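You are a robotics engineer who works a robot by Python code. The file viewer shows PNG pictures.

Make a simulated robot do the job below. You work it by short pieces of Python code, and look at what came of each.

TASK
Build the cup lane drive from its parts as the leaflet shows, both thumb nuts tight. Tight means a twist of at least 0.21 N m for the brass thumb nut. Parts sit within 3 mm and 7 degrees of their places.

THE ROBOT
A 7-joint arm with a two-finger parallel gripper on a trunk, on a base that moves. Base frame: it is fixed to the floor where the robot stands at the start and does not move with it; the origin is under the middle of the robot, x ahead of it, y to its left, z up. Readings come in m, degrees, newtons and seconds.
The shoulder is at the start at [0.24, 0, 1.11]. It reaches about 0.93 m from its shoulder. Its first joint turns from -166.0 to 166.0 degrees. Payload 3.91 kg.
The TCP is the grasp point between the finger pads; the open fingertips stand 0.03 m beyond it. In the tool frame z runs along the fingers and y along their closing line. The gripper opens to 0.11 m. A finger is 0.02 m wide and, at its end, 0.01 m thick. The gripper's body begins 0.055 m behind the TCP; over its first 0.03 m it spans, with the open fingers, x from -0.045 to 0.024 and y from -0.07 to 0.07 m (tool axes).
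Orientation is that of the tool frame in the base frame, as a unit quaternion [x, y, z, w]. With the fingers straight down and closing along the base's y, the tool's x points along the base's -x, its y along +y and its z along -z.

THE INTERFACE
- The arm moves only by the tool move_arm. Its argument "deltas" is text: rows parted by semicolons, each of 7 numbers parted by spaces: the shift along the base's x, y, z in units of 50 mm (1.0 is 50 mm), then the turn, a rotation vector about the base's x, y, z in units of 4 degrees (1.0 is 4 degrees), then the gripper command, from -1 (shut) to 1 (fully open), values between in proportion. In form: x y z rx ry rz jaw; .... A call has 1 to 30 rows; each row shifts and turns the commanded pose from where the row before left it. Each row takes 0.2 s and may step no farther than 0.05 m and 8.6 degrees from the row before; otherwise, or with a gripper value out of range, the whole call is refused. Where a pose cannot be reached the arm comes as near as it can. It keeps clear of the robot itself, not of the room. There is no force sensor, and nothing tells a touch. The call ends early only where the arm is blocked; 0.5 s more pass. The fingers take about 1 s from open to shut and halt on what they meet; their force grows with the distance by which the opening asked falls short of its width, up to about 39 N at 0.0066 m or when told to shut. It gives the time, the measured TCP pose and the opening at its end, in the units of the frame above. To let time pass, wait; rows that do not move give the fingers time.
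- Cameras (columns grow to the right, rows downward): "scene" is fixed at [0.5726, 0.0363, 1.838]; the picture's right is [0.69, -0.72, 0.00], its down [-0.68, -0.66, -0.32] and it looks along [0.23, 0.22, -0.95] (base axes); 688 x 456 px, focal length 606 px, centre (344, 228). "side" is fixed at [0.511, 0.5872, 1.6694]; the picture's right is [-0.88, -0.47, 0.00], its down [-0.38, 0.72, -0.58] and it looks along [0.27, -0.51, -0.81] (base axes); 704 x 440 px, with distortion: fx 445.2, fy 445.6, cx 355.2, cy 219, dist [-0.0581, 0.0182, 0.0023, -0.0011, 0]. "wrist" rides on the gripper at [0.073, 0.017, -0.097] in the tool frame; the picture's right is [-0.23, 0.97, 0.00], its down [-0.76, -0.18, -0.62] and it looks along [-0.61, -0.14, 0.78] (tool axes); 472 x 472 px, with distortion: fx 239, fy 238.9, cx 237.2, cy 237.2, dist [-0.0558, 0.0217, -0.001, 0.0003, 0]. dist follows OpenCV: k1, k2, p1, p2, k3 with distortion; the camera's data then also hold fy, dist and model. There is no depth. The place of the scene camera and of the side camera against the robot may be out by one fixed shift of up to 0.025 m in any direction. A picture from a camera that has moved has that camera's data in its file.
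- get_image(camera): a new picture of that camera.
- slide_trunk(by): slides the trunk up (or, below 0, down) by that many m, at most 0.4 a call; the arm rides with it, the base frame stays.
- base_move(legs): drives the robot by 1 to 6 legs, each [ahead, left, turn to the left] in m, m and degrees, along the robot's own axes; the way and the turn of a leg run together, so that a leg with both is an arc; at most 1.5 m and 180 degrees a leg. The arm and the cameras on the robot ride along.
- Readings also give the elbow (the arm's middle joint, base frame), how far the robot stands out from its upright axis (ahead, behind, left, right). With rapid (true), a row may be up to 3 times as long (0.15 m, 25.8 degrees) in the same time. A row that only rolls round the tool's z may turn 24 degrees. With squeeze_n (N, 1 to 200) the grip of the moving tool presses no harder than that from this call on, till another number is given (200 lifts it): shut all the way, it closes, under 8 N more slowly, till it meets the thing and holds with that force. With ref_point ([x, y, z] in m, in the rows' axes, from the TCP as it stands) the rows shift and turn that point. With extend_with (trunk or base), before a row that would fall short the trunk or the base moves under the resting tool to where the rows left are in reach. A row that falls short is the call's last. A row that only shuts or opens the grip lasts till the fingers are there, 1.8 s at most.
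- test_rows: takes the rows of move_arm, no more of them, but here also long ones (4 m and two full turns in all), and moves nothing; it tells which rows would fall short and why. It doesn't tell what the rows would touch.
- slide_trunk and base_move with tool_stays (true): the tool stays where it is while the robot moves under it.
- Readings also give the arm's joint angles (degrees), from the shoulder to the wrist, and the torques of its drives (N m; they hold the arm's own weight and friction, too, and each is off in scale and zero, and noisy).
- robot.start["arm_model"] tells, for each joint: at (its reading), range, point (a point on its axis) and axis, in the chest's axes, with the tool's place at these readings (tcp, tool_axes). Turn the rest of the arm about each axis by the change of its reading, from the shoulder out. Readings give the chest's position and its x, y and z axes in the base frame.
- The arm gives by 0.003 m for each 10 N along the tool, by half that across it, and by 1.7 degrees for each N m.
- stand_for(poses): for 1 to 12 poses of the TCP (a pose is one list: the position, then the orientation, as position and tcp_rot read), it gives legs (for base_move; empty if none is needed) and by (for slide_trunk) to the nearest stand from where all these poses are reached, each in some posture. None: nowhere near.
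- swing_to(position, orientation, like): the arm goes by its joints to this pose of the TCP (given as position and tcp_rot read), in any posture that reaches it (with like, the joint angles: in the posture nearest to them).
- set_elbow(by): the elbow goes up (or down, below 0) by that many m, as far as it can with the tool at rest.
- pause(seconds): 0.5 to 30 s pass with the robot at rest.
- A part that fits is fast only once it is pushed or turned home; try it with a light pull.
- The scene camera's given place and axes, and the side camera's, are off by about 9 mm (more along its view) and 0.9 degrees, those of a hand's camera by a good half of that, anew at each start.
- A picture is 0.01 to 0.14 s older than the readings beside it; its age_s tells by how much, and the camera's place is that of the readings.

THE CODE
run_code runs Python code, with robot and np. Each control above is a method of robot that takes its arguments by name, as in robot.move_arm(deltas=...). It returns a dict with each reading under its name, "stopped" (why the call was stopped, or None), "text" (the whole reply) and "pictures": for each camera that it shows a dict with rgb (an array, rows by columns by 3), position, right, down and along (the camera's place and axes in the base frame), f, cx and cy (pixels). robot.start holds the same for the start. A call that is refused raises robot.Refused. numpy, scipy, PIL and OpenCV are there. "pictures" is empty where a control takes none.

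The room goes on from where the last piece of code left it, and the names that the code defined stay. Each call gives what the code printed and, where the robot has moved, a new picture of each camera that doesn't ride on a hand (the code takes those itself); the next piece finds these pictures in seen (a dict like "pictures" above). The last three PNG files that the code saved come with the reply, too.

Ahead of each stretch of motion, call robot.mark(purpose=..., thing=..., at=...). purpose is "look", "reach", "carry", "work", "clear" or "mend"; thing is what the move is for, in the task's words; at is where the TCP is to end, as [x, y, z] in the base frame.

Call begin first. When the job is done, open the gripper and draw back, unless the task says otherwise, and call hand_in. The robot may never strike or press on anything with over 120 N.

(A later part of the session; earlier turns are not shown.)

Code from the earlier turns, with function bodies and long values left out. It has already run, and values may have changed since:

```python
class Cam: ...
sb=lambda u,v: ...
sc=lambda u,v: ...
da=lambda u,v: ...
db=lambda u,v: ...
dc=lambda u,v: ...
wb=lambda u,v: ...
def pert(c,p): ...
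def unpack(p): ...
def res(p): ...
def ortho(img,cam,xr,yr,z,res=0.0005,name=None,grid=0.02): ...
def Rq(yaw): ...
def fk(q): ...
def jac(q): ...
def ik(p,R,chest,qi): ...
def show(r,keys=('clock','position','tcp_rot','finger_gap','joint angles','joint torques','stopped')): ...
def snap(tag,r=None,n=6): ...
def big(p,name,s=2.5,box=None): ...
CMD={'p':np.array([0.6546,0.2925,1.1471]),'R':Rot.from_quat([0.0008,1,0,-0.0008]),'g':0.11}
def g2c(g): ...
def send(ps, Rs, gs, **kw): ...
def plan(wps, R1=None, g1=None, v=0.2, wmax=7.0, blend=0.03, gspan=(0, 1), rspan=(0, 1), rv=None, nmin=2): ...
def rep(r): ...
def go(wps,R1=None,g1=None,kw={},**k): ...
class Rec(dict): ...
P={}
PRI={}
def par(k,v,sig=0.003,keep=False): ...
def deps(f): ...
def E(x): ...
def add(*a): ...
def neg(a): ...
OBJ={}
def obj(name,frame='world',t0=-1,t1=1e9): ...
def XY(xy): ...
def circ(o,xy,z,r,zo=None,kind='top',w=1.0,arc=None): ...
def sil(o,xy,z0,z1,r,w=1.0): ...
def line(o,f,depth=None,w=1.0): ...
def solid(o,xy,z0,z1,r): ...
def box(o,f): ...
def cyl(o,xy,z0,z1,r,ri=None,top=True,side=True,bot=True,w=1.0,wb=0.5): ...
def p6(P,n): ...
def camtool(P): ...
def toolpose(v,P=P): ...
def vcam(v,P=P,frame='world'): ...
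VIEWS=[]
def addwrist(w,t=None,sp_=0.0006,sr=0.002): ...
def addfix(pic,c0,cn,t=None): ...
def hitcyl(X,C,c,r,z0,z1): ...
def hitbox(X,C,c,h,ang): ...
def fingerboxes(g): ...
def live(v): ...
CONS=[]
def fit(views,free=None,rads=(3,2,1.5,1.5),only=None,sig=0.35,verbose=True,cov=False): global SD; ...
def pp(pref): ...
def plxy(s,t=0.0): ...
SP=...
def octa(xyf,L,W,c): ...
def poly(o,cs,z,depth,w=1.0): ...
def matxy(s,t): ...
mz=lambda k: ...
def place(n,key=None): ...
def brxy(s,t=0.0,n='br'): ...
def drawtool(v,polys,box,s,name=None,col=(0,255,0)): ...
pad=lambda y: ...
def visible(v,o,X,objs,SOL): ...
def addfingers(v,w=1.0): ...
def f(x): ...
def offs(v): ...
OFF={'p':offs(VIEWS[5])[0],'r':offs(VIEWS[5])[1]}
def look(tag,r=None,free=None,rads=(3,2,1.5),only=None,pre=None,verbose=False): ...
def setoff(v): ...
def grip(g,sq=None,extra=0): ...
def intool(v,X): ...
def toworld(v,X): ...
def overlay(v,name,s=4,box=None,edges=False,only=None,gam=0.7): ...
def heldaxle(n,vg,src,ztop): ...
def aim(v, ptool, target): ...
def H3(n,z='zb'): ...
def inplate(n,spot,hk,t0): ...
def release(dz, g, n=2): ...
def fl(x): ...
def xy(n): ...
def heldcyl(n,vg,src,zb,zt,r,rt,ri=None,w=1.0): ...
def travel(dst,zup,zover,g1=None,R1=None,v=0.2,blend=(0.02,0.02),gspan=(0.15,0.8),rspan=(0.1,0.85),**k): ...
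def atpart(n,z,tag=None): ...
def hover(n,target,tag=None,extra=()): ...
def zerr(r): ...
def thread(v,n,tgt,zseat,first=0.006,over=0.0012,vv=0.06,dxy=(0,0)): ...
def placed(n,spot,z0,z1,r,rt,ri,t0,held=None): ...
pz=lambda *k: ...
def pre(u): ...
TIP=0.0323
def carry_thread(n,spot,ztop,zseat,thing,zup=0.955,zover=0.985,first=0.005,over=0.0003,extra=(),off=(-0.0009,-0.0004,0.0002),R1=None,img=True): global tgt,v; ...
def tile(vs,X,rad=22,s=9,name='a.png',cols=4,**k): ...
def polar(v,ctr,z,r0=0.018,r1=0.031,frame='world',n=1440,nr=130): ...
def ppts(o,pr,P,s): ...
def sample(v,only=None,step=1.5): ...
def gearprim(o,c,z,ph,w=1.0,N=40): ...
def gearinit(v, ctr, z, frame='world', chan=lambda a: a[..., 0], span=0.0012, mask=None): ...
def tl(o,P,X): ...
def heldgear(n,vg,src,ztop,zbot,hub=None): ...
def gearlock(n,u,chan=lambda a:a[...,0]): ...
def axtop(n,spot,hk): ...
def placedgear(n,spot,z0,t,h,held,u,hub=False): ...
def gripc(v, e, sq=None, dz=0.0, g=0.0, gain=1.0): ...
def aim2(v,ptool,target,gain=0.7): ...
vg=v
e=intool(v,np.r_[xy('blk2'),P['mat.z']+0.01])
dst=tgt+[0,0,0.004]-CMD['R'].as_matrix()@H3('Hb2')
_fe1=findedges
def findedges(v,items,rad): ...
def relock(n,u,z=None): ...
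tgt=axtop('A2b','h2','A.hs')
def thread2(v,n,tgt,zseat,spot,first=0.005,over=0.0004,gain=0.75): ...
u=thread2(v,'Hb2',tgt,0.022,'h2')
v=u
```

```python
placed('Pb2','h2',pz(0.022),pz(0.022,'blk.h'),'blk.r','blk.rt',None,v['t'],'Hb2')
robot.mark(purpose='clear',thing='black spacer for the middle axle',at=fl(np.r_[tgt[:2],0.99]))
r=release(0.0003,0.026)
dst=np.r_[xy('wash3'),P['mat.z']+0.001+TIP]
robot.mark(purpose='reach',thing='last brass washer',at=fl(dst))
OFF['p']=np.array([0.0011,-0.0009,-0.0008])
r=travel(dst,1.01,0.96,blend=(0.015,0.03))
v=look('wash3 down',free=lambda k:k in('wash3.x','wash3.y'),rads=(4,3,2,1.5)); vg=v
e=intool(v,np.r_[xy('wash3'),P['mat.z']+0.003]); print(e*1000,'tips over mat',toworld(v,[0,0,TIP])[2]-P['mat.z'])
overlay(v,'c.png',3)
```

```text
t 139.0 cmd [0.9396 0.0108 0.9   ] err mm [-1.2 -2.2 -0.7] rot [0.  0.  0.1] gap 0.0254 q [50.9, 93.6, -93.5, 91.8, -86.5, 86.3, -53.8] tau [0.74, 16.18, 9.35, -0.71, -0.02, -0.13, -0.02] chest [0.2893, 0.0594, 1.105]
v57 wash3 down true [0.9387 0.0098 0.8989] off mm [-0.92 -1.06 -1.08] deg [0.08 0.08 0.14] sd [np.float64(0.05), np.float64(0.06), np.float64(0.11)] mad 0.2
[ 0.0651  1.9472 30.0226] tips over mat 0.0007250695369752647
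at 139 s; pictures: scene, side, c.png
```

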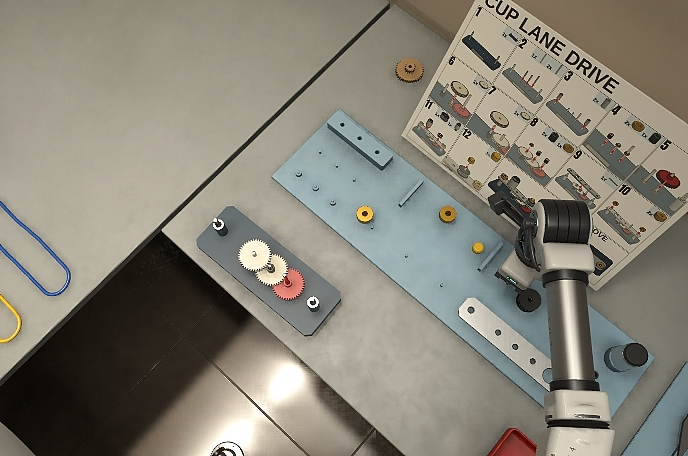

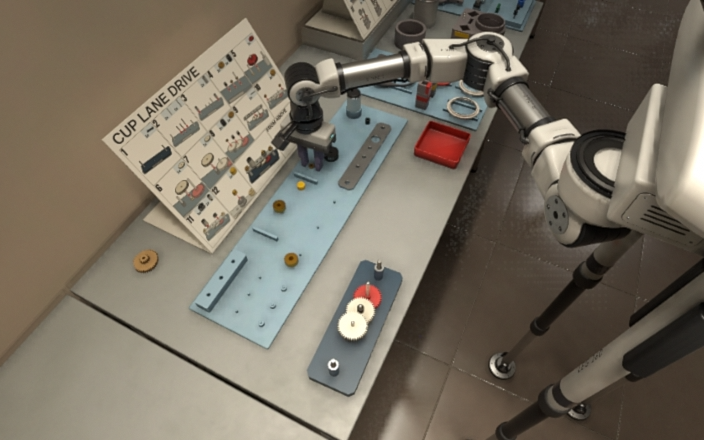

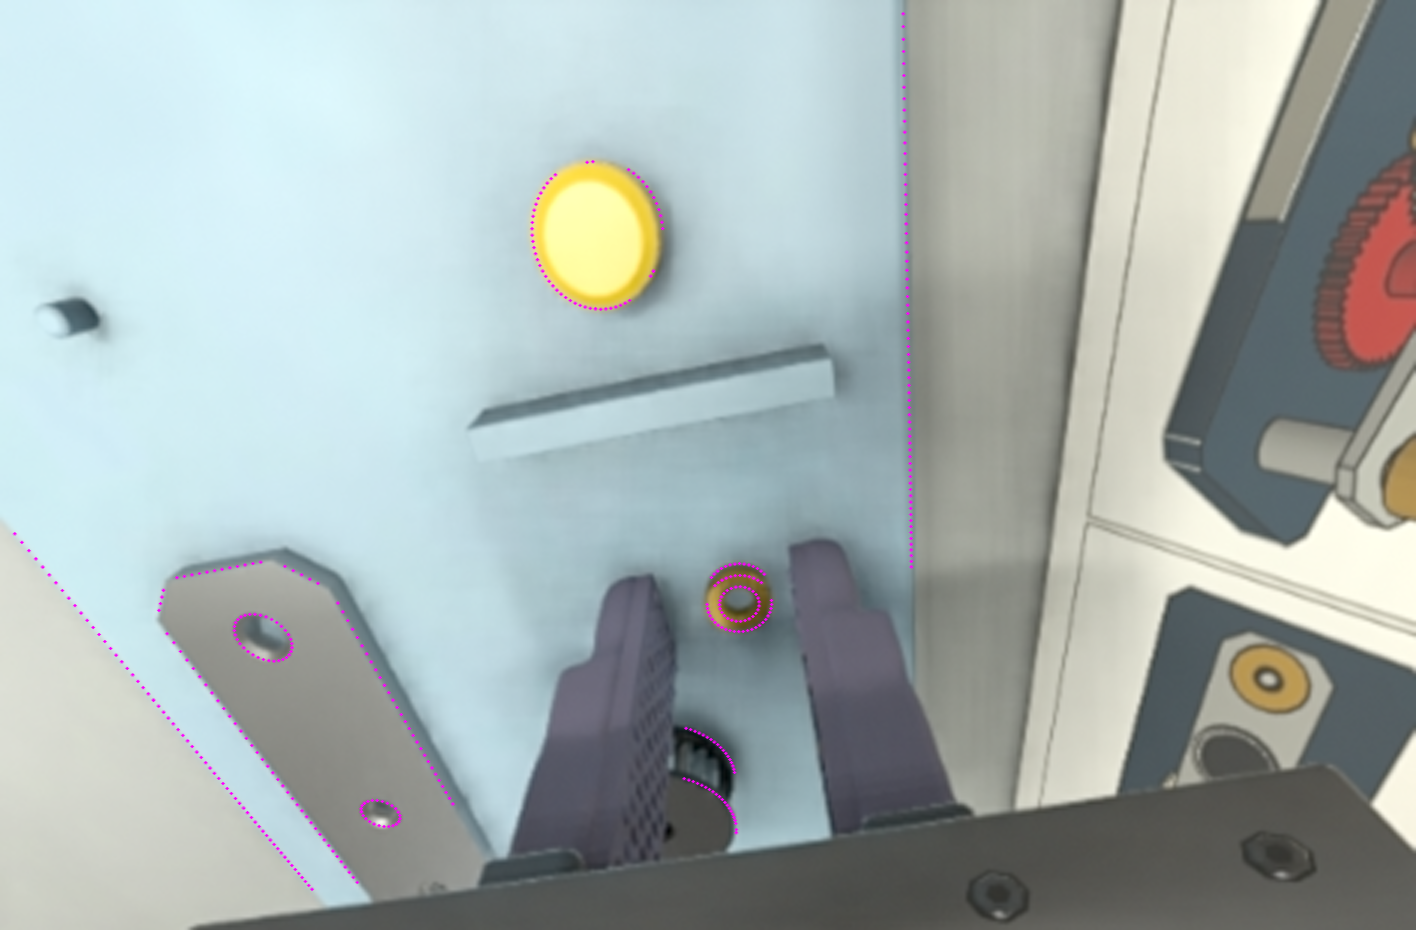

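```python
r=gripc(v,e,gain=0.85,dz=-0.0002)
def pre(u):
    OBJ['wash3']['t1']=vg['t']
    # part still rests on the mat: take its height from this picture
    heldcyl('Hw3',u,'wash3',P['mat.z'],P['mat.z']+0.0049,'wash.r','wash.rt','wash.ri'); OBJ['Hw3']['t0']=u['t']; OBJ['wash3']['t1']=vg['t']
v=look('wash3 gripped',pre=pre,free=lambda k:k in('Hw3.x','Hw3.y'),rads=(4,3,2,1.5))
zb=intool(v,np.r_[xy('wash3'),P['mat.z']])[2]; par('Hw3.zb',zb,0.0001); pp('Hw3')
tgt=axtop('A1b','h1','A.hs')
dst=tgt+[0,0,0.004]-CMD['R'].as_matrix()@H3('Hw3')
robot.mark(purpose='carry',thing='last brass washer',at=fl(dst-[0,0,0.004+P['A.hs']-0.0308]))
OFF['p']=np.array([0.0002,-0.0008,-0.0004])
r=travel(dst,0.985,1.005,blend=(0.035,0.018),v=0.2)
v=look('w3 hover',free=lambda k:k.startswith(('Hw3.','A1b.t')),rads=(4,3,2,1.5,1.2)); pp('Hw3. A1b')
tgt=axtop('A1b','h1','A.hs'); d=toworld(v,H3('Hw3'))-tgt
print('bottom - target mm',np.round(d*1000,2))
overlay(v,'b.png',8,(150,105,335,275),True); overlay(v,'c.png',3)
```

```text
t 139.9 cmd [0.9414 0.011  0.8998] err mm [-0.1 -1.3 -1.1] rot [0.  0.  0.1] gap 0.0122 q [50.5, 93.6, -93.5, 91.3, -86.5, 86.4, -54.0] tau [0.47, 16.41, 9.28, -0.99, 0.04, -0.05, -0.07] chest [0.2893, 0.0594, 1.105]
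v58 wash3 gripped true [0.9407 0.0104 0.899 ] off mm [-0.69 -0.59 -0.76] deg [0.07 0.03 0.14] sd [np.float64(0.05), np.float64(0.06), np.float64(0.15)] mad 0.24
Hw3.x=-0.27(0.07)  Hw3.y=-0.16(0.11)  Hw3.zb=33.14(0.00)  Hw3.tx=-0.93(0.00)  Hw3.ty=0.00(0.00)
t 143.8 cmd [0.6621 0.3257 0.959 ] err mm [-2.  -0.1 -1. ] rot [0.  0.  0.1] gap 0.0122 q [20.3, 105.1, -88.3, 127.1, -76.9, 82.2, 11.6] tau [0.41, 11.49, 8.16, -2.43, -0.05, -0.1, -0.08] chest [0.2894, 0.0592, 1.1102]
v59 w3 hover true [0.6617 0.325  0.959 ] off mm [-0.34 -0.68 -0.02] deg [0.06 0.03 0.07] sd [np.float64(0.06), np.float64(0.05), np.float64(0.09)] mad 0.18
A1b.tx=-0.25(4.37)  A1b.ty=0.08(4.99)  Hw3.x=-0.17(0.09)  Hw3.y=-0.21(0.09)  Hw3.zb=33.13(0.10)  Hw3.tx=-0.80(3.97)  Hw3.ty=0.01(2.00)
bottom - target mm [-0.67  0.26  4.39]
at 144 s; pictures: scene, side, b.png, c.png
```

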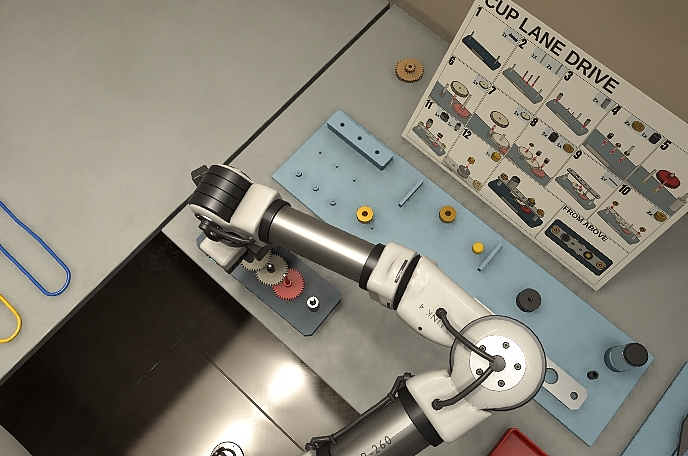

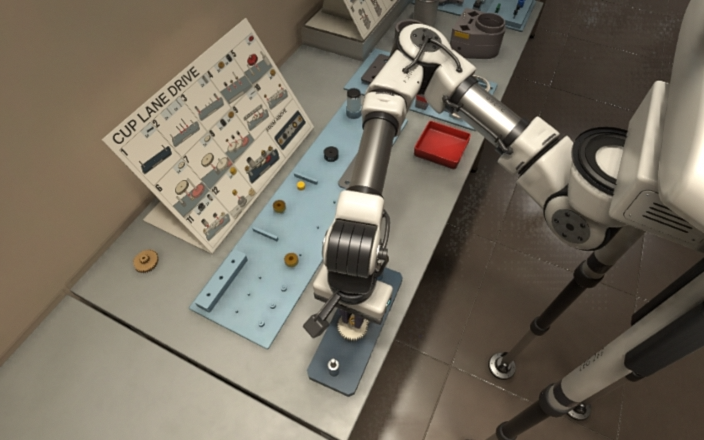

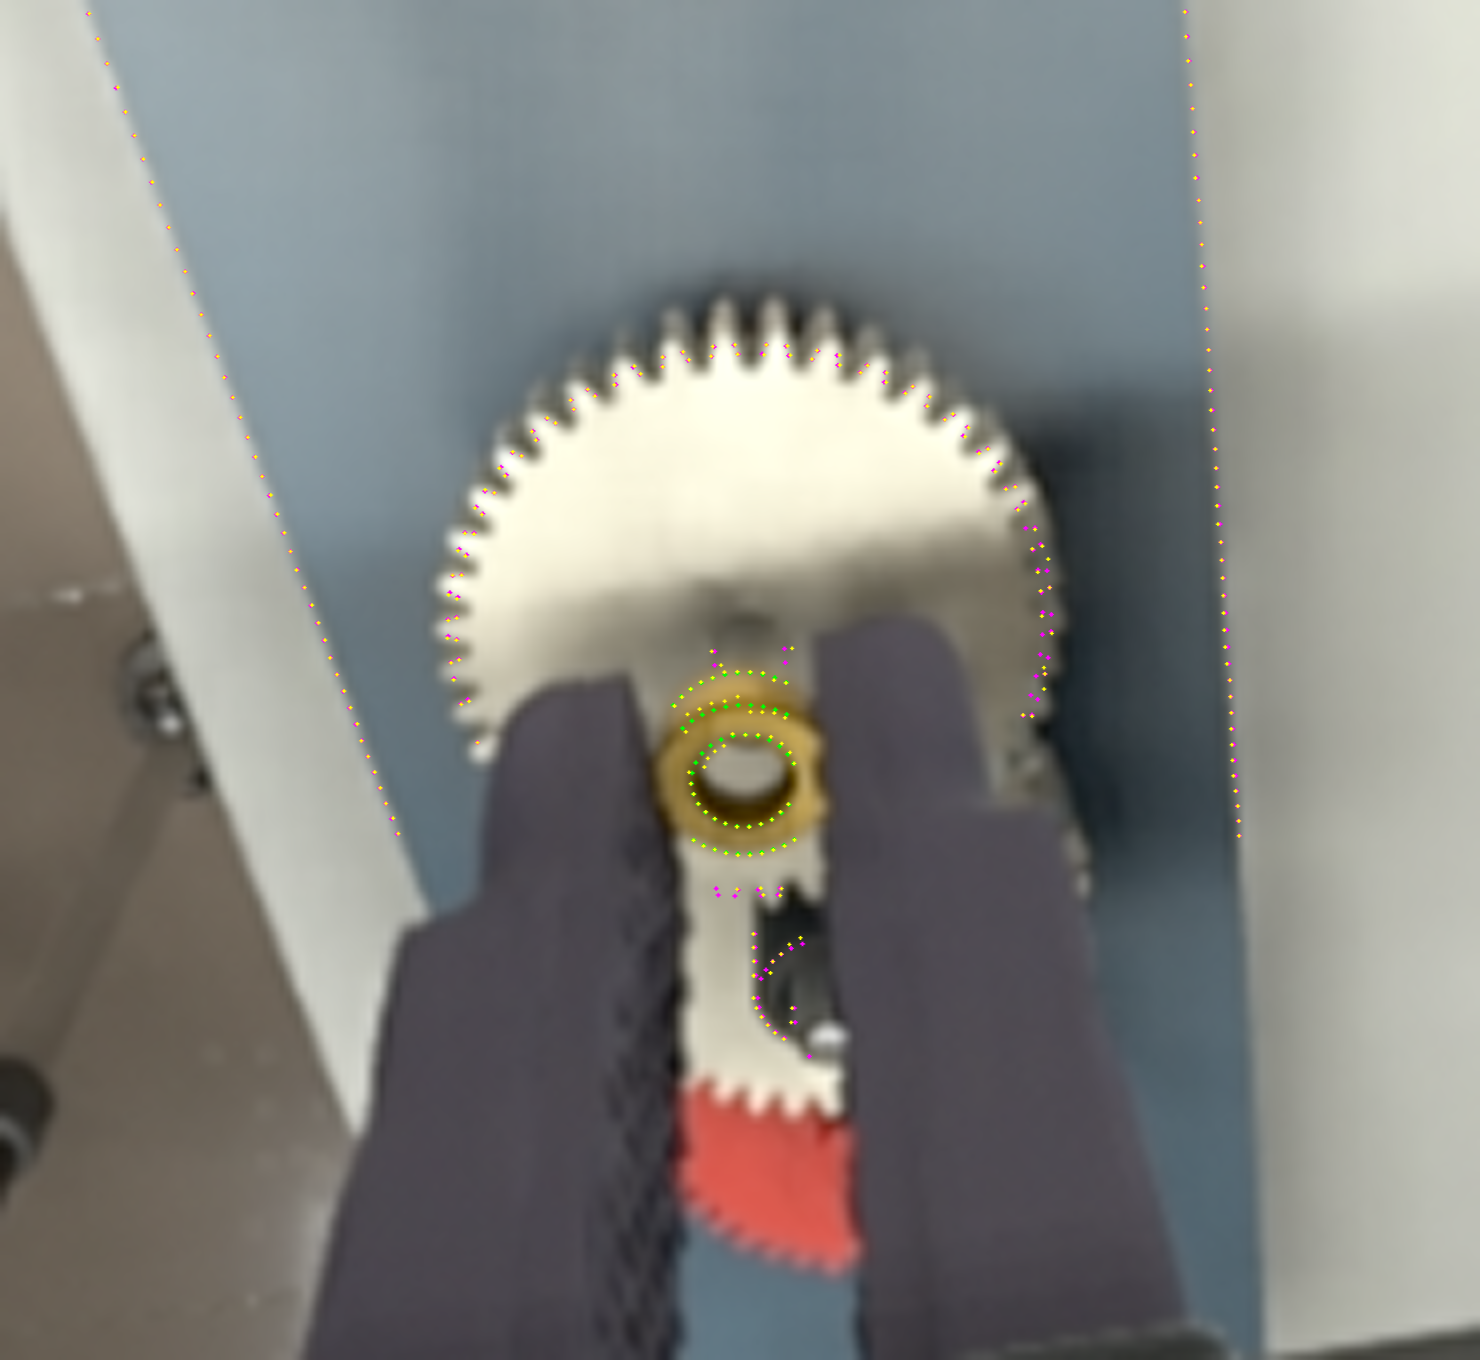

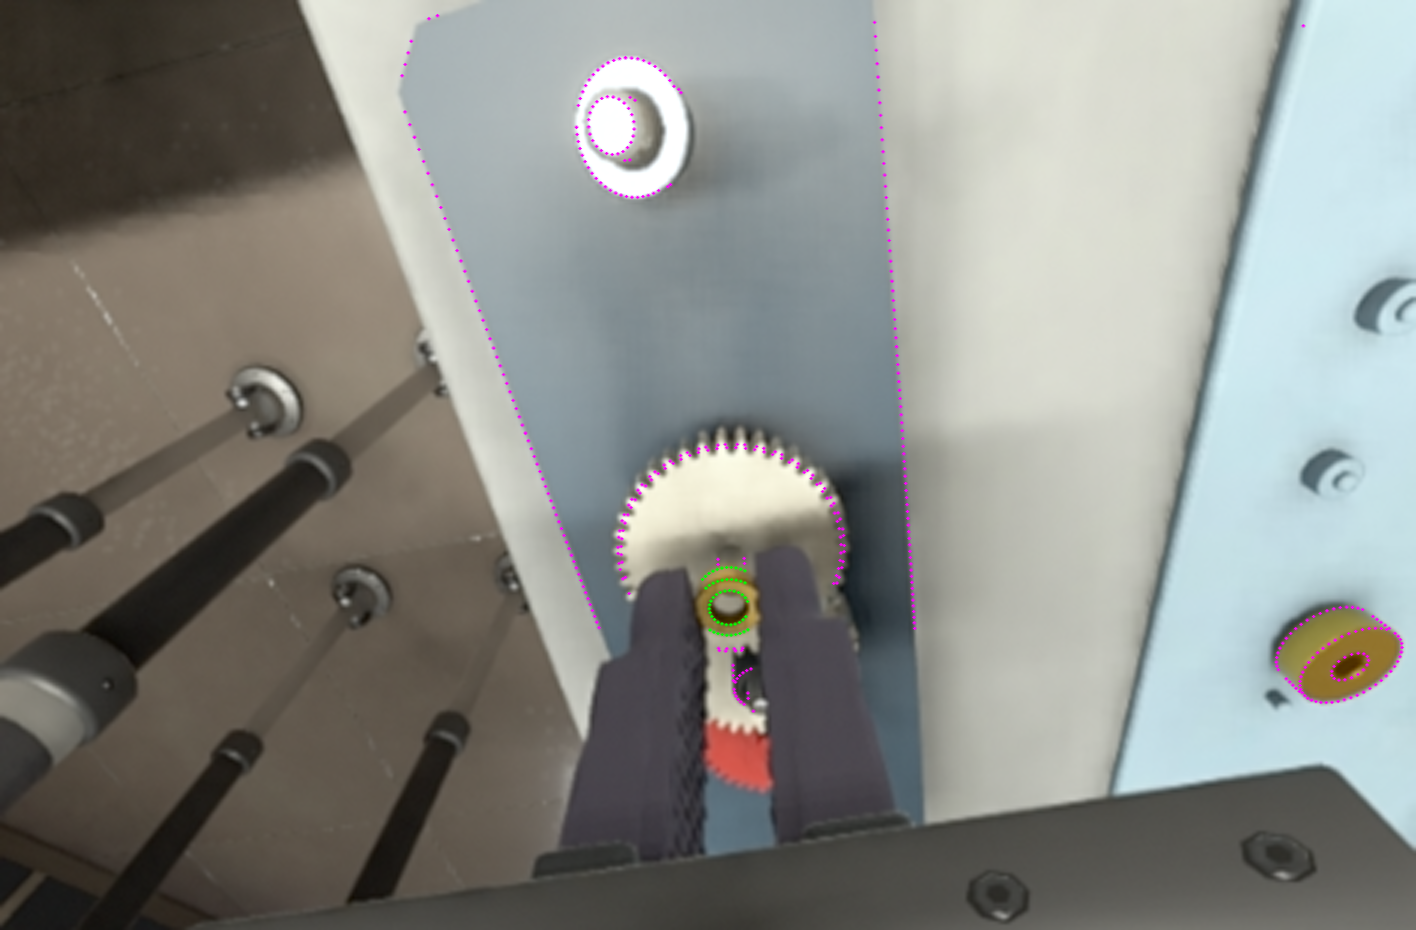

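```python
u=thread2(v,'Hw3',tgt,0.0308,'h1',first=0.004,over=0.0003); assert u is not None; v=u
overlay(v,'a.png',8,(150,105,335,275))
placed('Pw3','h1',pz(0.0308),pz(0.0357),'wash.r','wash.rt',None,v['t'],'Hw3')
robot.mark(purpose='clear',thing='last brass washer',at=fl(np.r_[tgt[:2],0.99]))
r=release(0.0004,0.024)
dst=np.r_[xy('blk3'),P['mat.z']+0.0065+TIP]
robot.mark(purpose='reach',thing='last black spacer',at=fl(dst))
OFF['p']=np.array([0.0,-0.0008,-0.0005])
r=travel(dst+[0,0,0.012],1.01,1.0,R1=Rq(-50),blend=(0.015,0.025))
v=look('blk3 over',free=lambda k:k in('blk3.x','blk3.y'),rads=(4,3,2,1.5)); vmot=v
e=intool(v,np.r_[xy('blk3'),P['mat.z']+0.01]); print(e*1000,'tips over mat',toworld(v,[0,0,TIP])[2]-P['mat.z'])
overlay(v,'c.png',3)
```

```text
t 144.7 cmd [0.6626 0.3255 0.9506] err mm [-1.4 -1.   0.7] rot [0.  0.  0.1] gap 0.0122 q [20.2, 104.6, -89.5, 127.3, -78.0, 81.6, 11.7] tau [0.17, 11.46, 8.06, -1.8, -0.07, -0.1, -0.02] chest [0.2894, 0.0593, 1.1102]
v60 Hw3 entered true [0.6624 0.3245 0.9505] off mm [-0.21 -0.98 -0.16] deg [0.07 0.02 0.04] sd [np.float64(0.05), np.float64(0.04), np.float64(0.08)] mad 0.19
entered mm [-0.03 -0.23 -4.14]
t 145.4 cmd [0.6626 0.3256 0.9416] err mm [-1.4 -0.8  1.4] rot [0.16 0.01 0.1 ] gap 0.0122 q [20.0, 104.1, -90.6, 127.4, -79.2, 81.0, 12.0] tau [-0.07, 11.26, 7.52, -1.97, -0.04, -0.12, -0.04] chest [0.2894, 0.0593, 1.1102]
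v61 Hw3 seated true [0.6625 0.3248 0.9422] off mm [-0.15 -0.82  0.54] deg [0.14 0.01 0.09] sd [np.float64(0.04), np.float64(0.04), np.float64(0.07)] mad 0.15
bottom - plate mm [ 0.05  0.14 31.2 ]
t 151.3 cmd [ 0.8914 -0.1839  0.9172] err mm [-0.2 -0.9 -0.4] rot [-0.2  -0.16  0.1 ] gap 0.0242 q [70.9, 88.6, -86.4, 90.3, -91.7, 93.4, -110.9] tau [0.29, 16.16, 9.17, -0.36, 0.03, -0.06, -0.05] chest [0.2896, 0.0592, 1.1066]
v62 blk3 over true [ 0.8906 -0.185   0.9171] off mm [-0.79 -1.14 -0.1 ] deg [-0.14 -0.18  0.1 ] sd [np.float64(0.08), np.float64(0.11), np.float64(0.1)] mad 0.15
[ 0.0535  0.6785 41.2013] tips over mat 0.018900875589913935
at 151 s; pictures: scene, side, a.png, c.png
```

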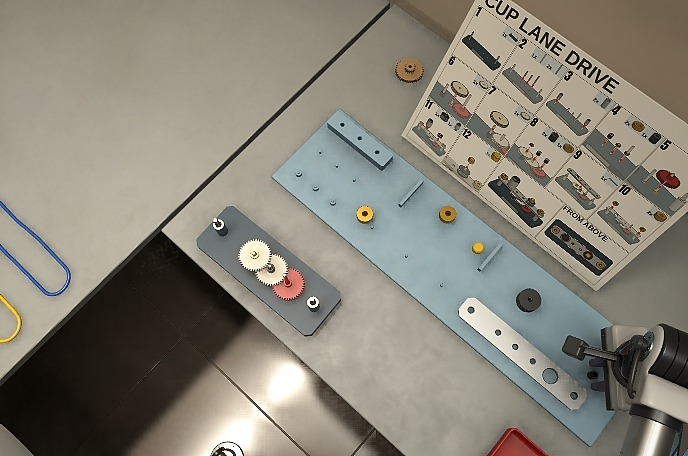

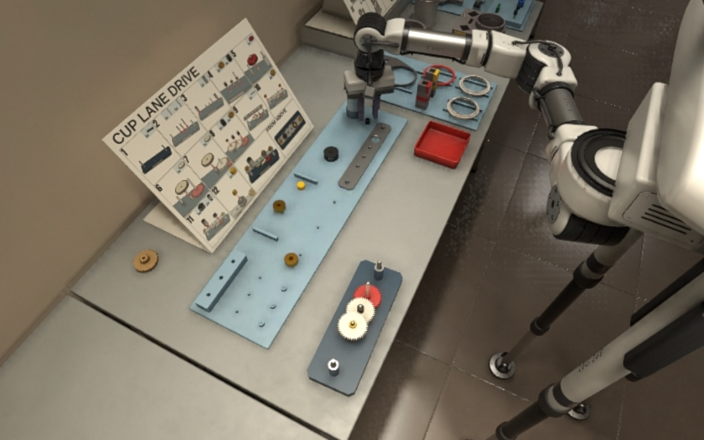

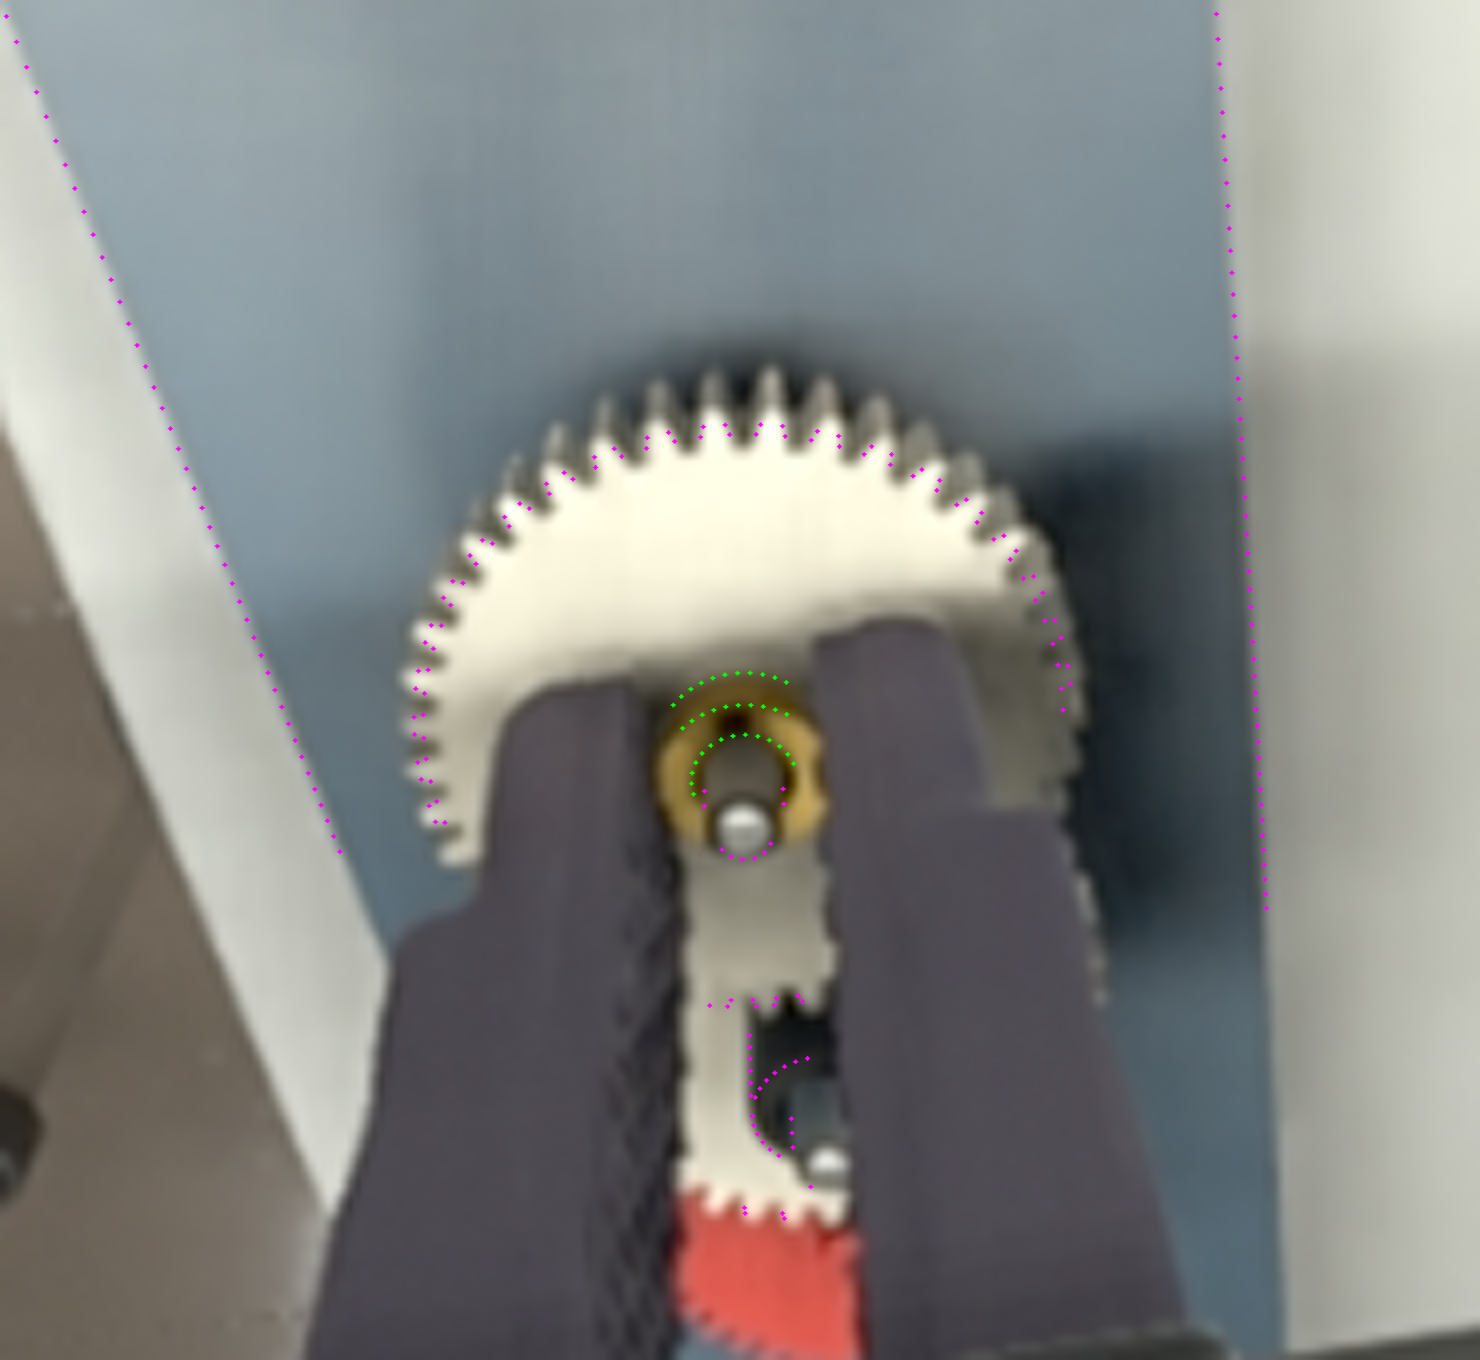

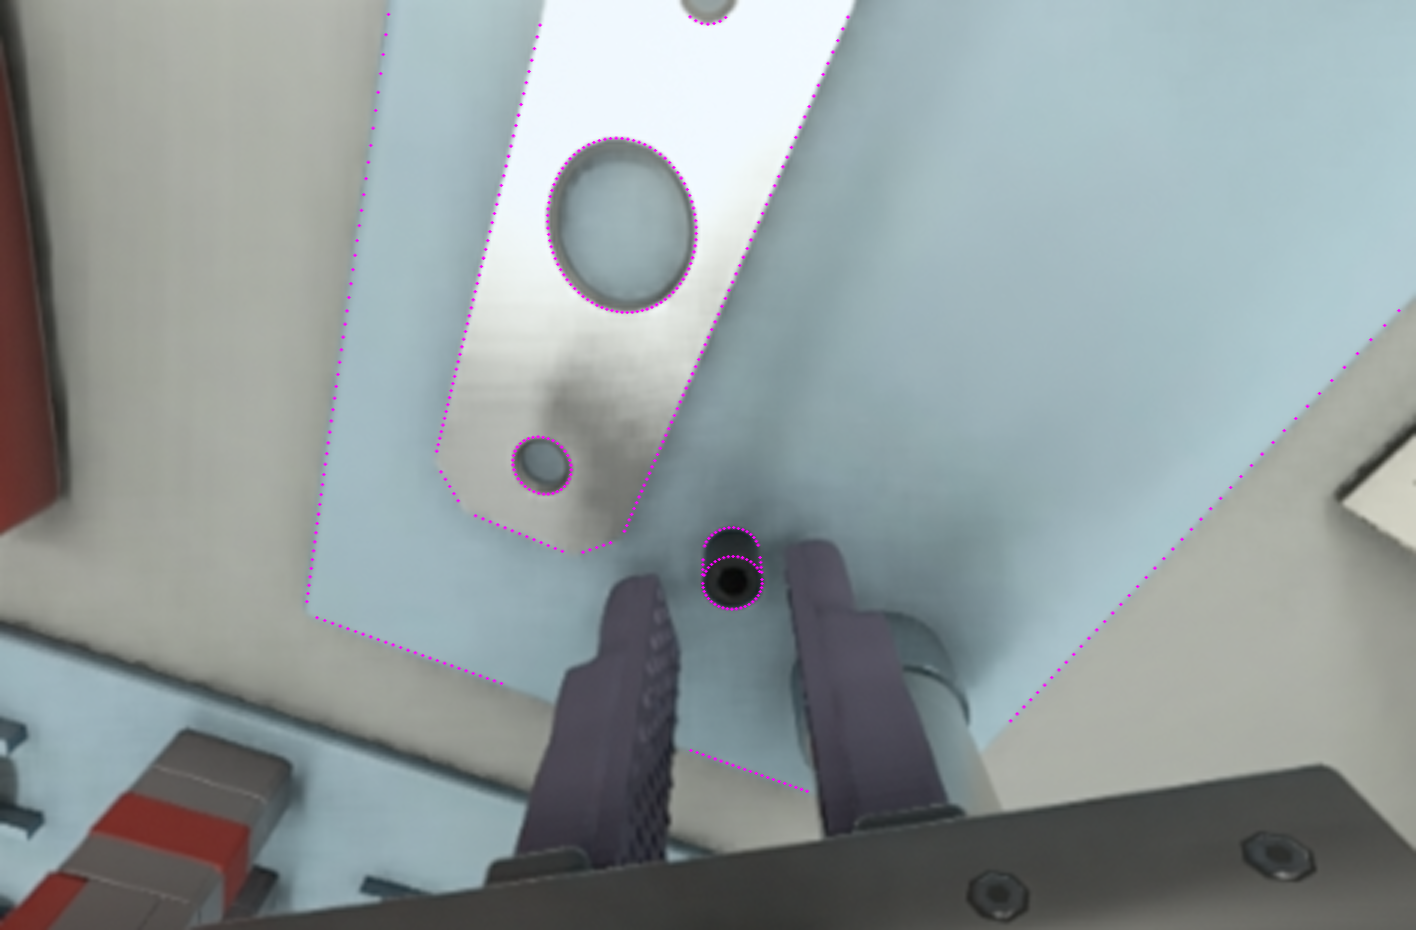

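```python
a=aim2(v,np.array([0,-0.0002,TIP]),np.r_[xy('blk3'),P['mat.z']+0.0058],0.8)
r=go([a],v=0.06)
v=look('blk3 down',free=lambda k:k in('blk3.x','blk3.y'),rads=(3,2,1.5)); vg=v
e=intool(v,np.r_[xy('blk3'),P['mat.z']+0.01]); print(e*1000,'tips over mat',toworld(v,[0,0,TIP])[2]-P['mat.z'])
assert abs(e[1])<0.0012
r=grip(0.0)
heldcyl('Hb3',vg,'blk3',P['mat.z'],P['mat.z']+P['blk.h'],'blk.r','blk.rt','blk.ri')
OBJ['A3']['t1']=v['t']; o=inplate('A3b','h3','A.hl',v['t']+0.5); o['prims'][1]['w']=0.15; par('A3b.tx',0.003,0.005)
tgt=axtop('A3b','h3','A.hl')
dst=tgt+[0,0,0.004]-CMD['R'].as_matrix()@H3('Hb3')
robot.mark(purpose='carry',thing='last black spacer',at=fl(dst-[0,0,0.004+P['A.hl']-0.022]))
OFF['p']=np.array([-0.0002,-0.0006,-0.0002])
r=travel(dst,1.0,1.018,blend=(0.035,0.014),v=0.2)
v=look('b3 hover',free=lambda k:k.startswith(('Hb3.','A3b.t','A2b.t','A1b.t')),rads=(4,3,2,1.5,1.2)); pp('Hb3. A3b A2b A1b')
tgt=axtop('A3b','h3','A.hl'); d=toworld(v,H3('Hb3'))-tgt
print('bottom - target mm',np.round(d*1000,2))
overlay(v,'b.png',8,(150,85,335,255),True); overlay(v,'c.png',3)
```

```text
t 152.0 cmd [ 0.8919 -0.1834  0.9041] err mm [-0.9 -1.8 -0.9] rot [-0.15 -0.06  0.1 ] gap 0.0242 q [70.9, 87.7, -87.5, 90.3, -92.5, 92.5, -110.9] tau [0.62, 16.53, 9.51, -0.01, -0.05, -0.1, -0.05] chest [0.2896, 0.0592, 1.1066]
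v63 blk3 down true [ 0.8905 -0.1848  0.9035] off mm [-1.45 -1.41 -0.59] deg [-0.1  -0.08  0.11] sd [np.float64(0.07), np.float64(0.1), np.float64(0.09)] mad 0.15
[-0.2513  0.7799 27.6108] tips over mat 0.005310307874556663
t 152.8 cmd [ 0.8919 -0.1834  0.9041] err mm [-0.9 -1.8 -0.8] rot [-0.15 -0.06  0.1 ] gap 0.0119 q [70.9, 87.7, -87.5, 90.3, -92.5, 92.5, -110.9] tau [0.4, 16.28, 9.24, -0.22, 0.04, -0.03, -0.05] chest [0.2896, 0.0592, 1.1066]
t 157.3 cmd [0.6676 0.2582 0.9895] err mm [-0.5 -1.9  0.4] rot [-0.15 -0.06  0.1 ] gap 0.0119 q [33.7, 106.2, -81.1, 133.2, -72.3, 85.5, -30.2] tau [0.46, 10.41, 7.52, -2.45, 0.01, -0.1, -0.05] chest [0.2908, 0.0595, 1.1074]
v64 b3 hover true [0.6664 0.2569 0.9897] off mm [-1.11 -1.28  0.12] deg [-0.26 -0.14  0.07] sd [np.float64(0.09), np.float64(0.11), np.float64(0.15)] mad 0.28
A2b.tx=-0.25(4.35)  A2b.ty=0.75(4.13)  A1b.tx=-0.83(4.73)  A1b.ty=-0.33(4.60)  Hb3.x=0.07(0.11)  Hb3.y=-0.01(0.14)  Hb3.zb=37.61(0.10)  Hb3.tx=1.07(3.85)  Hb3.ty=0.02(1.99)  A3b.tx=7.05(3.21)  A3b.ty=2.40(4.31)
bottom - target mm [-1.15 -0.7   4.32]
at 157 s; pictures: scene, side, b.png, c.png
```

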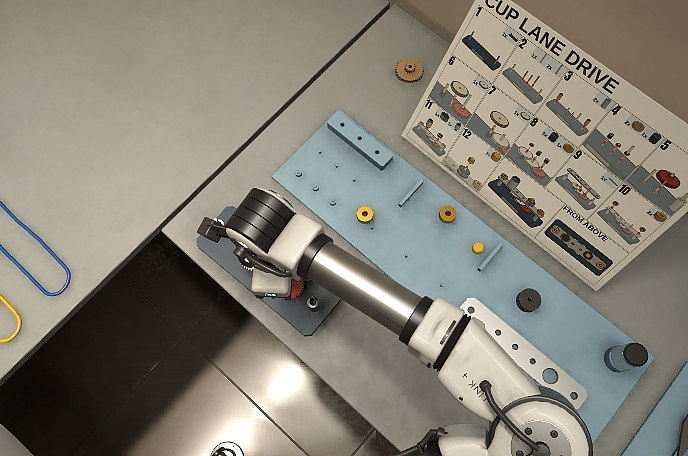

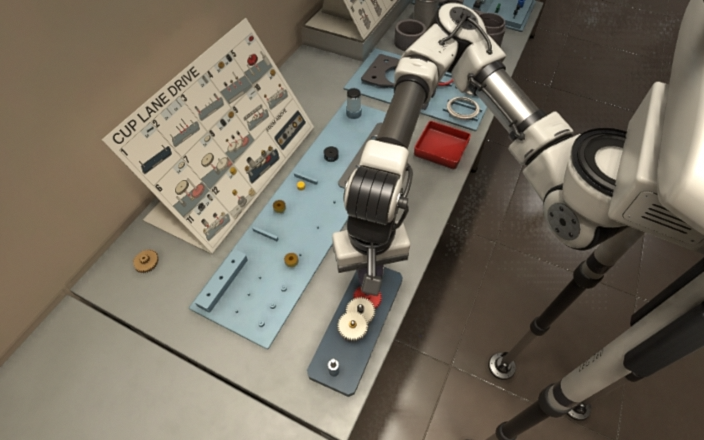

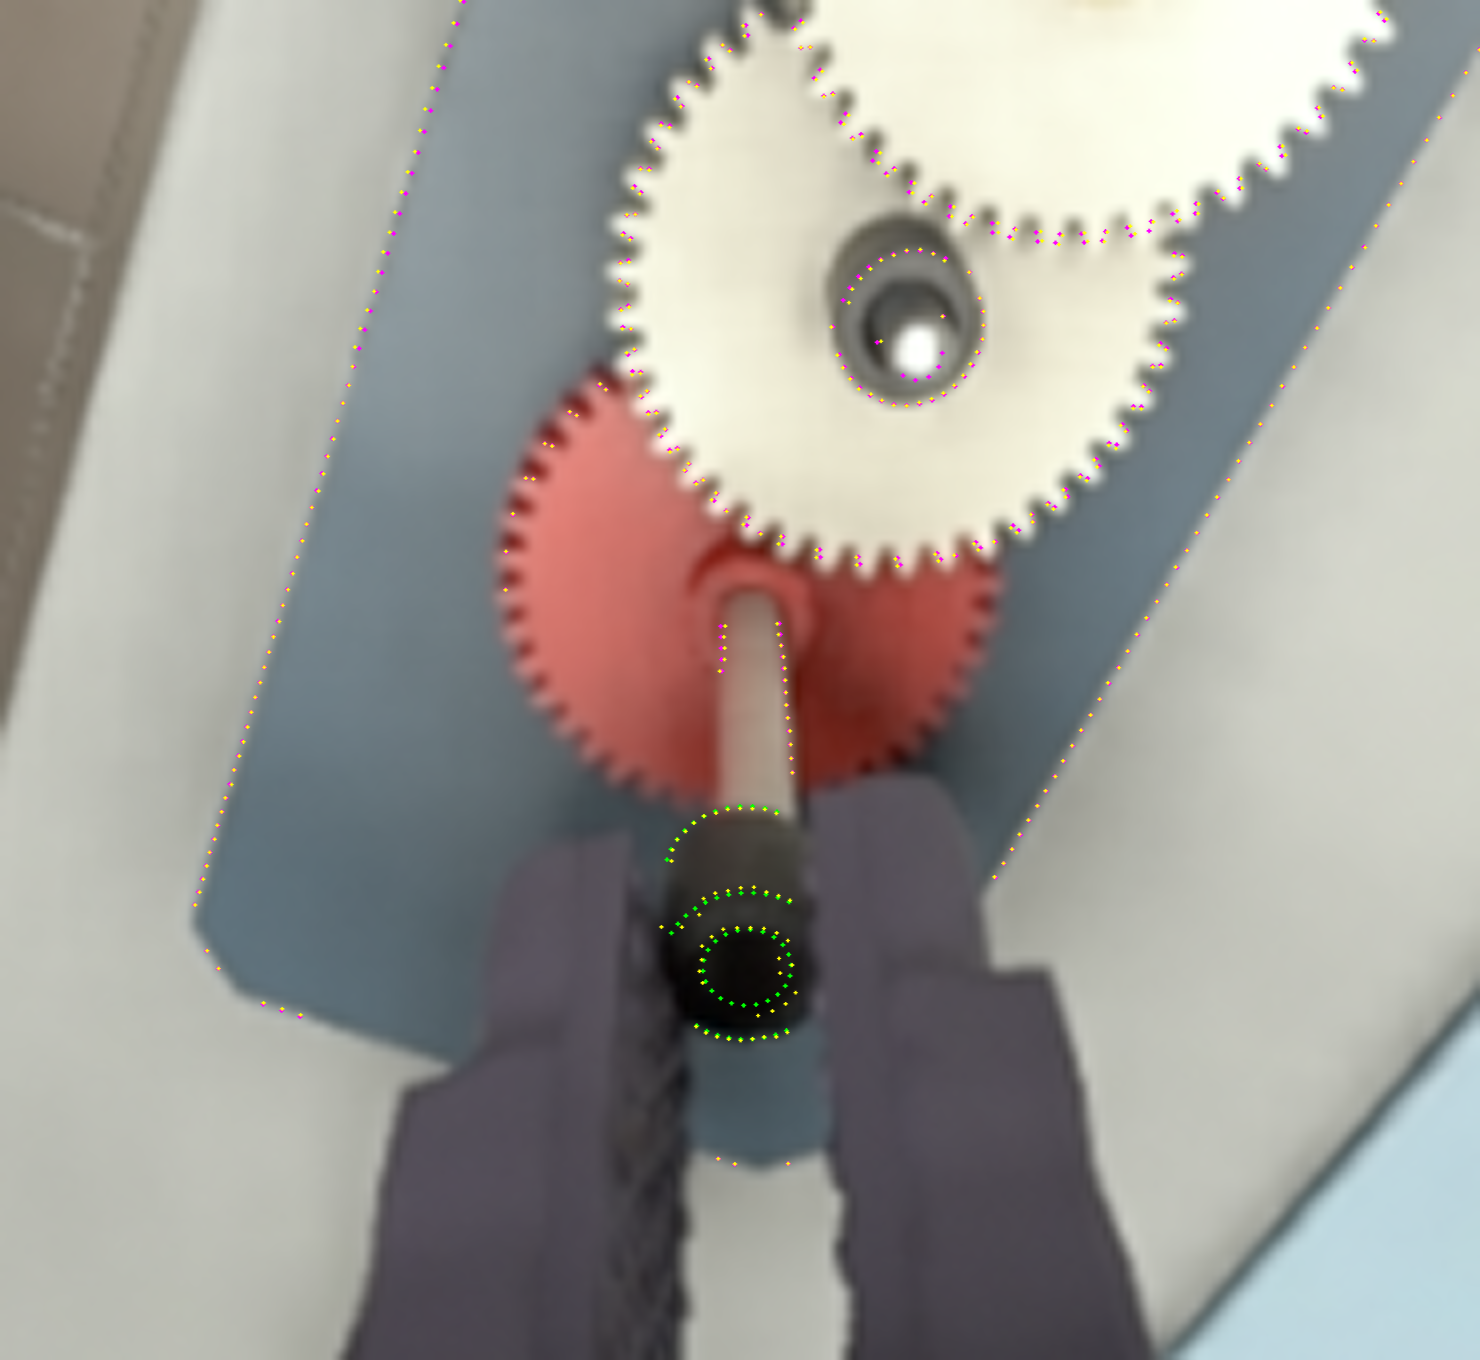

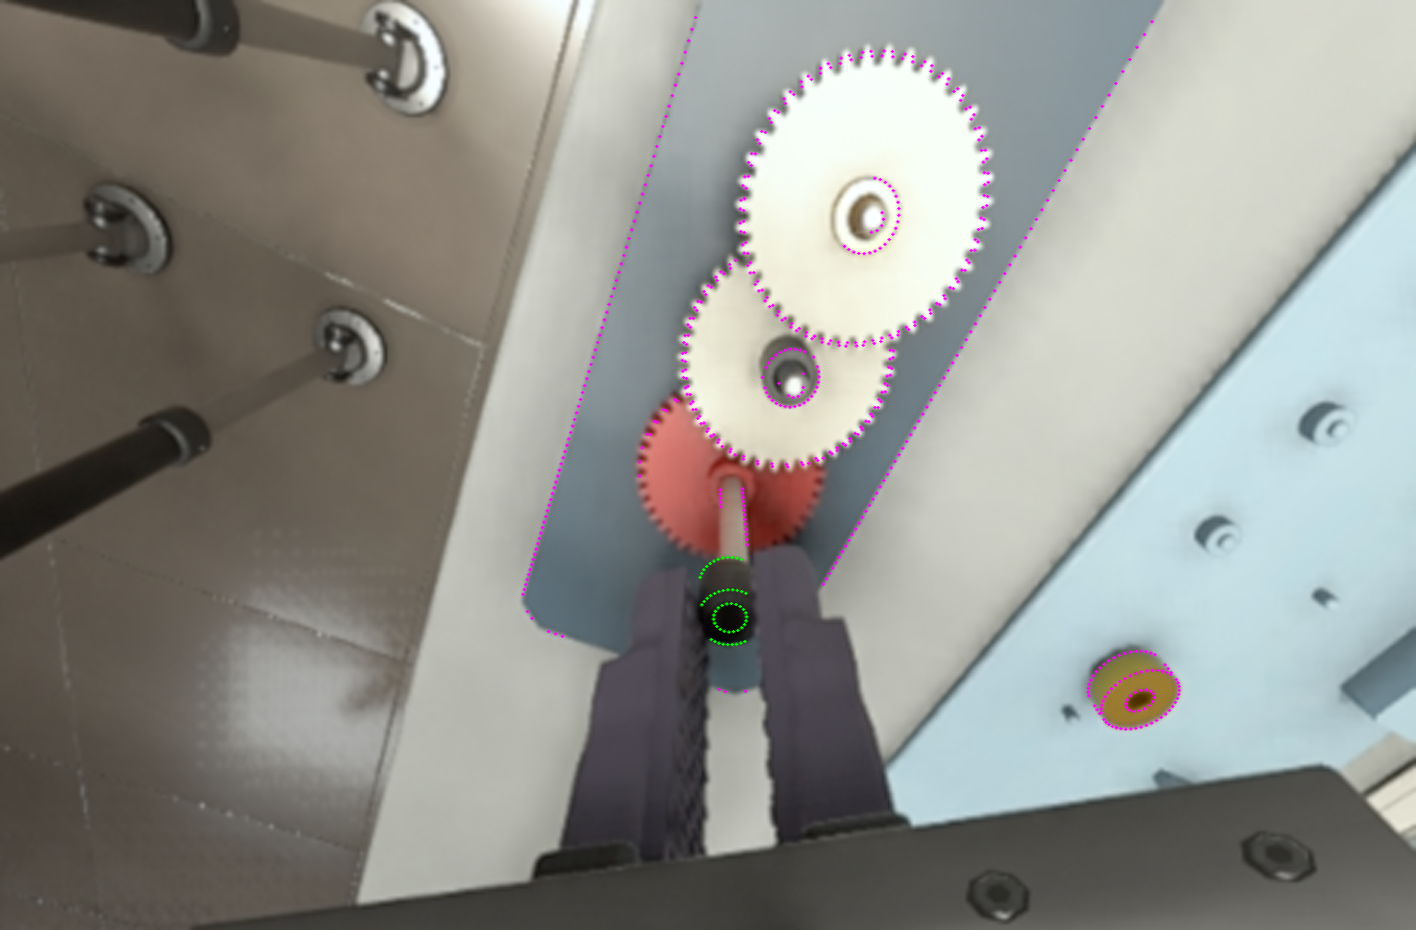

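```python
u=thread2(v,'Hb3',tgt,0.0218,'h3',first=0.005,over=0.0006,gain=0.8); assert u is not None; v=u
overlay(v,'a.png',3)
for k in('Pg2','Pg1','Pr'): PRI[k+'.z']=({'Pg2':0.0308,'Pg1':0.022,'Pr':0.013}[k],0.0005)
for i in(52,):
    pass
relock('Pg2',VIEWS[64],0.0308)
fit(VIEWS,rads=(1.5,1.2)); pp('he. pl. br. Pg Pr A Pb Pw Pp nut mot post.')
```

```text
t 158.3 cmd [0.6685 0.2588 0.9802] err mm [-0.1 -2.6  1. ] rot [-0.15 -0.06  0.1 ] gap 0.0119 q [33.5, 105.6, -82.6, 133.4, -73.7, 84.8, -30.1] tau [0.78, 10.4, 7.49, -2.33, 0.0, -0.1, -0.07] chest [0.2908, 0.0595, 1.1074]
v65 Hb3 entered true [0.6677 0.2573 0.98  ] off mm [-0.79 -1.45 -0.18] deg [-0.22 -0.09  0.11] sd [np.float64(0.07), np.float64(0.09), np.float64(0.14)] mad 0.26
entered mm [ 0.05 -0.28 -5.3 ]
t 159.9 cmd [0.6682 0.2589 0.9368] err mm [-1.2 -2.5  0.9] rot [-0.15 -0.06  0.1 ] gap 0.0119 q [32.4, 103.2, -89.2, 134.6, -80.1, 81.6, -28.6] tau [0.77, 10.73, 6.51, -1.46, -0.01, -0.11, -0.11] chest [0.2907, 0.0594, 1.1075]
v66 Hb3 seated true [0.6673 0.2573 0.9375] off mm [-0.92 -1.58  0.63] deg [-0.31 -0.08  0.07] sd [np.float64(0.05), np.float64(0.04), np.float64(0.09)] mad 0.28
bottom - plate mm [ 0.   -0.23 22.01]
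Pg2 [32.746   0.6624  0.3249 -0.0558]
rad 1.5 n 31117 mad px 0.175 N 637
rad 1.2 n 30719 mad px 0.171 N 637
he.x=-0.71(0.10)  he.rx=8.49(0.32)  he.y=-3.39(0.06)  he.ry=-3.03(0.51)  he.z=1.25(0.16)  he.rz=-3.45(0.41)  he.f=-0.82(0.48)  he.cx=63.16(76.96)  he.cy=150.06(137.18)  pl.x=663.61(0.07)  pl.y=302.99(0.07)  pl.a=75.04(0.42)  pl.z=877.98(0.17)  pl.L=124.78(0.06)  pl.W=44.88(0.02)  pl.c=7.99(0.03)  pl.s=99.86(0.05)  pl.h2=-12.01(0.02)  pl.d=33.70(0.02)  pl.rh=3.90(0.02)  pl.rs=3.78(0.01)  pl.hs=58.43(0.05)  post.h=36.02(0.05)  post.r=8.93(0.01)  post.ri=5.13(0.01)  nut.z=16.64(0.07)  nut.h=11.72(0.06)  nut.r=13.85(0.02)  nut.ri=4.97(0.01)  nut1.x=840.86(0.10)  nut1.y=250.39(0.09)  nut2.x=936.64(0.14)  nut2.y=149.52(0.15)  br.x=843.65(0.16)  br.y=-82.73(0.19)  br.a=30.90(0.55)  br.z=5.47(0.07)  br.L=116.02(0.08)  br.W=20.06(0.02)  br.c=8.09(0.06)  br.rs=5.83(0.04)  br.rh=4.88(0.03)  br.rm=12.35(0.04)  br.m=-55.42(0.09)  motor.x=937.88(0.81)  motor.y=-198.66(0.72)  mot.z=68.93(1.56)  mot.r=17.63(0.31)  post.rt=8.62(0.01)  nut.rt=13.67(0.01)  pl.rst=3.01(0.01)  A.hs=43.70(0.14)  A.hl=69.93(0.14)  A1.tx=1.44(0.89)  A1.ty=1.12(1.06)  A2.tx=4.52(1.10)  A2.ty=-1.41(0.92)  A3.tx=5.10(0.61)  A3.ty=-0.82(0.73)  Pp1.x=656.59(0.09)  Pp1.y=402.35(0.09)  Pp2.x=670.62(0.09)  Pp2.y=203.19(0.10)  Pb1.x=662.25(0.08)  Pb1.y=324.83(0.08)  Pw1.x=664.61(0.11)  Pw1.y=291.07(0.10)  Pw2.x=667.72(0.00)  Pw2.y=257.35(0.00)  Pr.x=667.29(0.10)  Pr.y=257.31(0.17)  Pr.ph=33.16(3.15)  Pr.z=13.36(0.29)  Pg1.x=664.57(0.08)  Pg1.y=290.86(0.09)  Pg1.ph=-59.36(1.04)  Pg1.z=22.10(0.15)  A2b.tx=0.51(0.95)  A2b.ty=-0.78(2.42)  Pg2.x=662.03(0.08)  Pg2.y=324.78(0.08)  Pg2.ph=-55.71(0.78)  Pg2.z=30.99(0.12)  A1b.tx=-1.98(1.39)  A1b.ty=-0.46(2.39)  Pb2.x=664.41(0.09)  Pb2.y=290.88(0.09)  Pw3.x=661.80(0.10)  Pw3.y=324.49(0.09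)  A3b.tx=5.60(2.66)  A3b.ty=1.95(3.77)
at 160 s; pictures: scene, side, a.png
```

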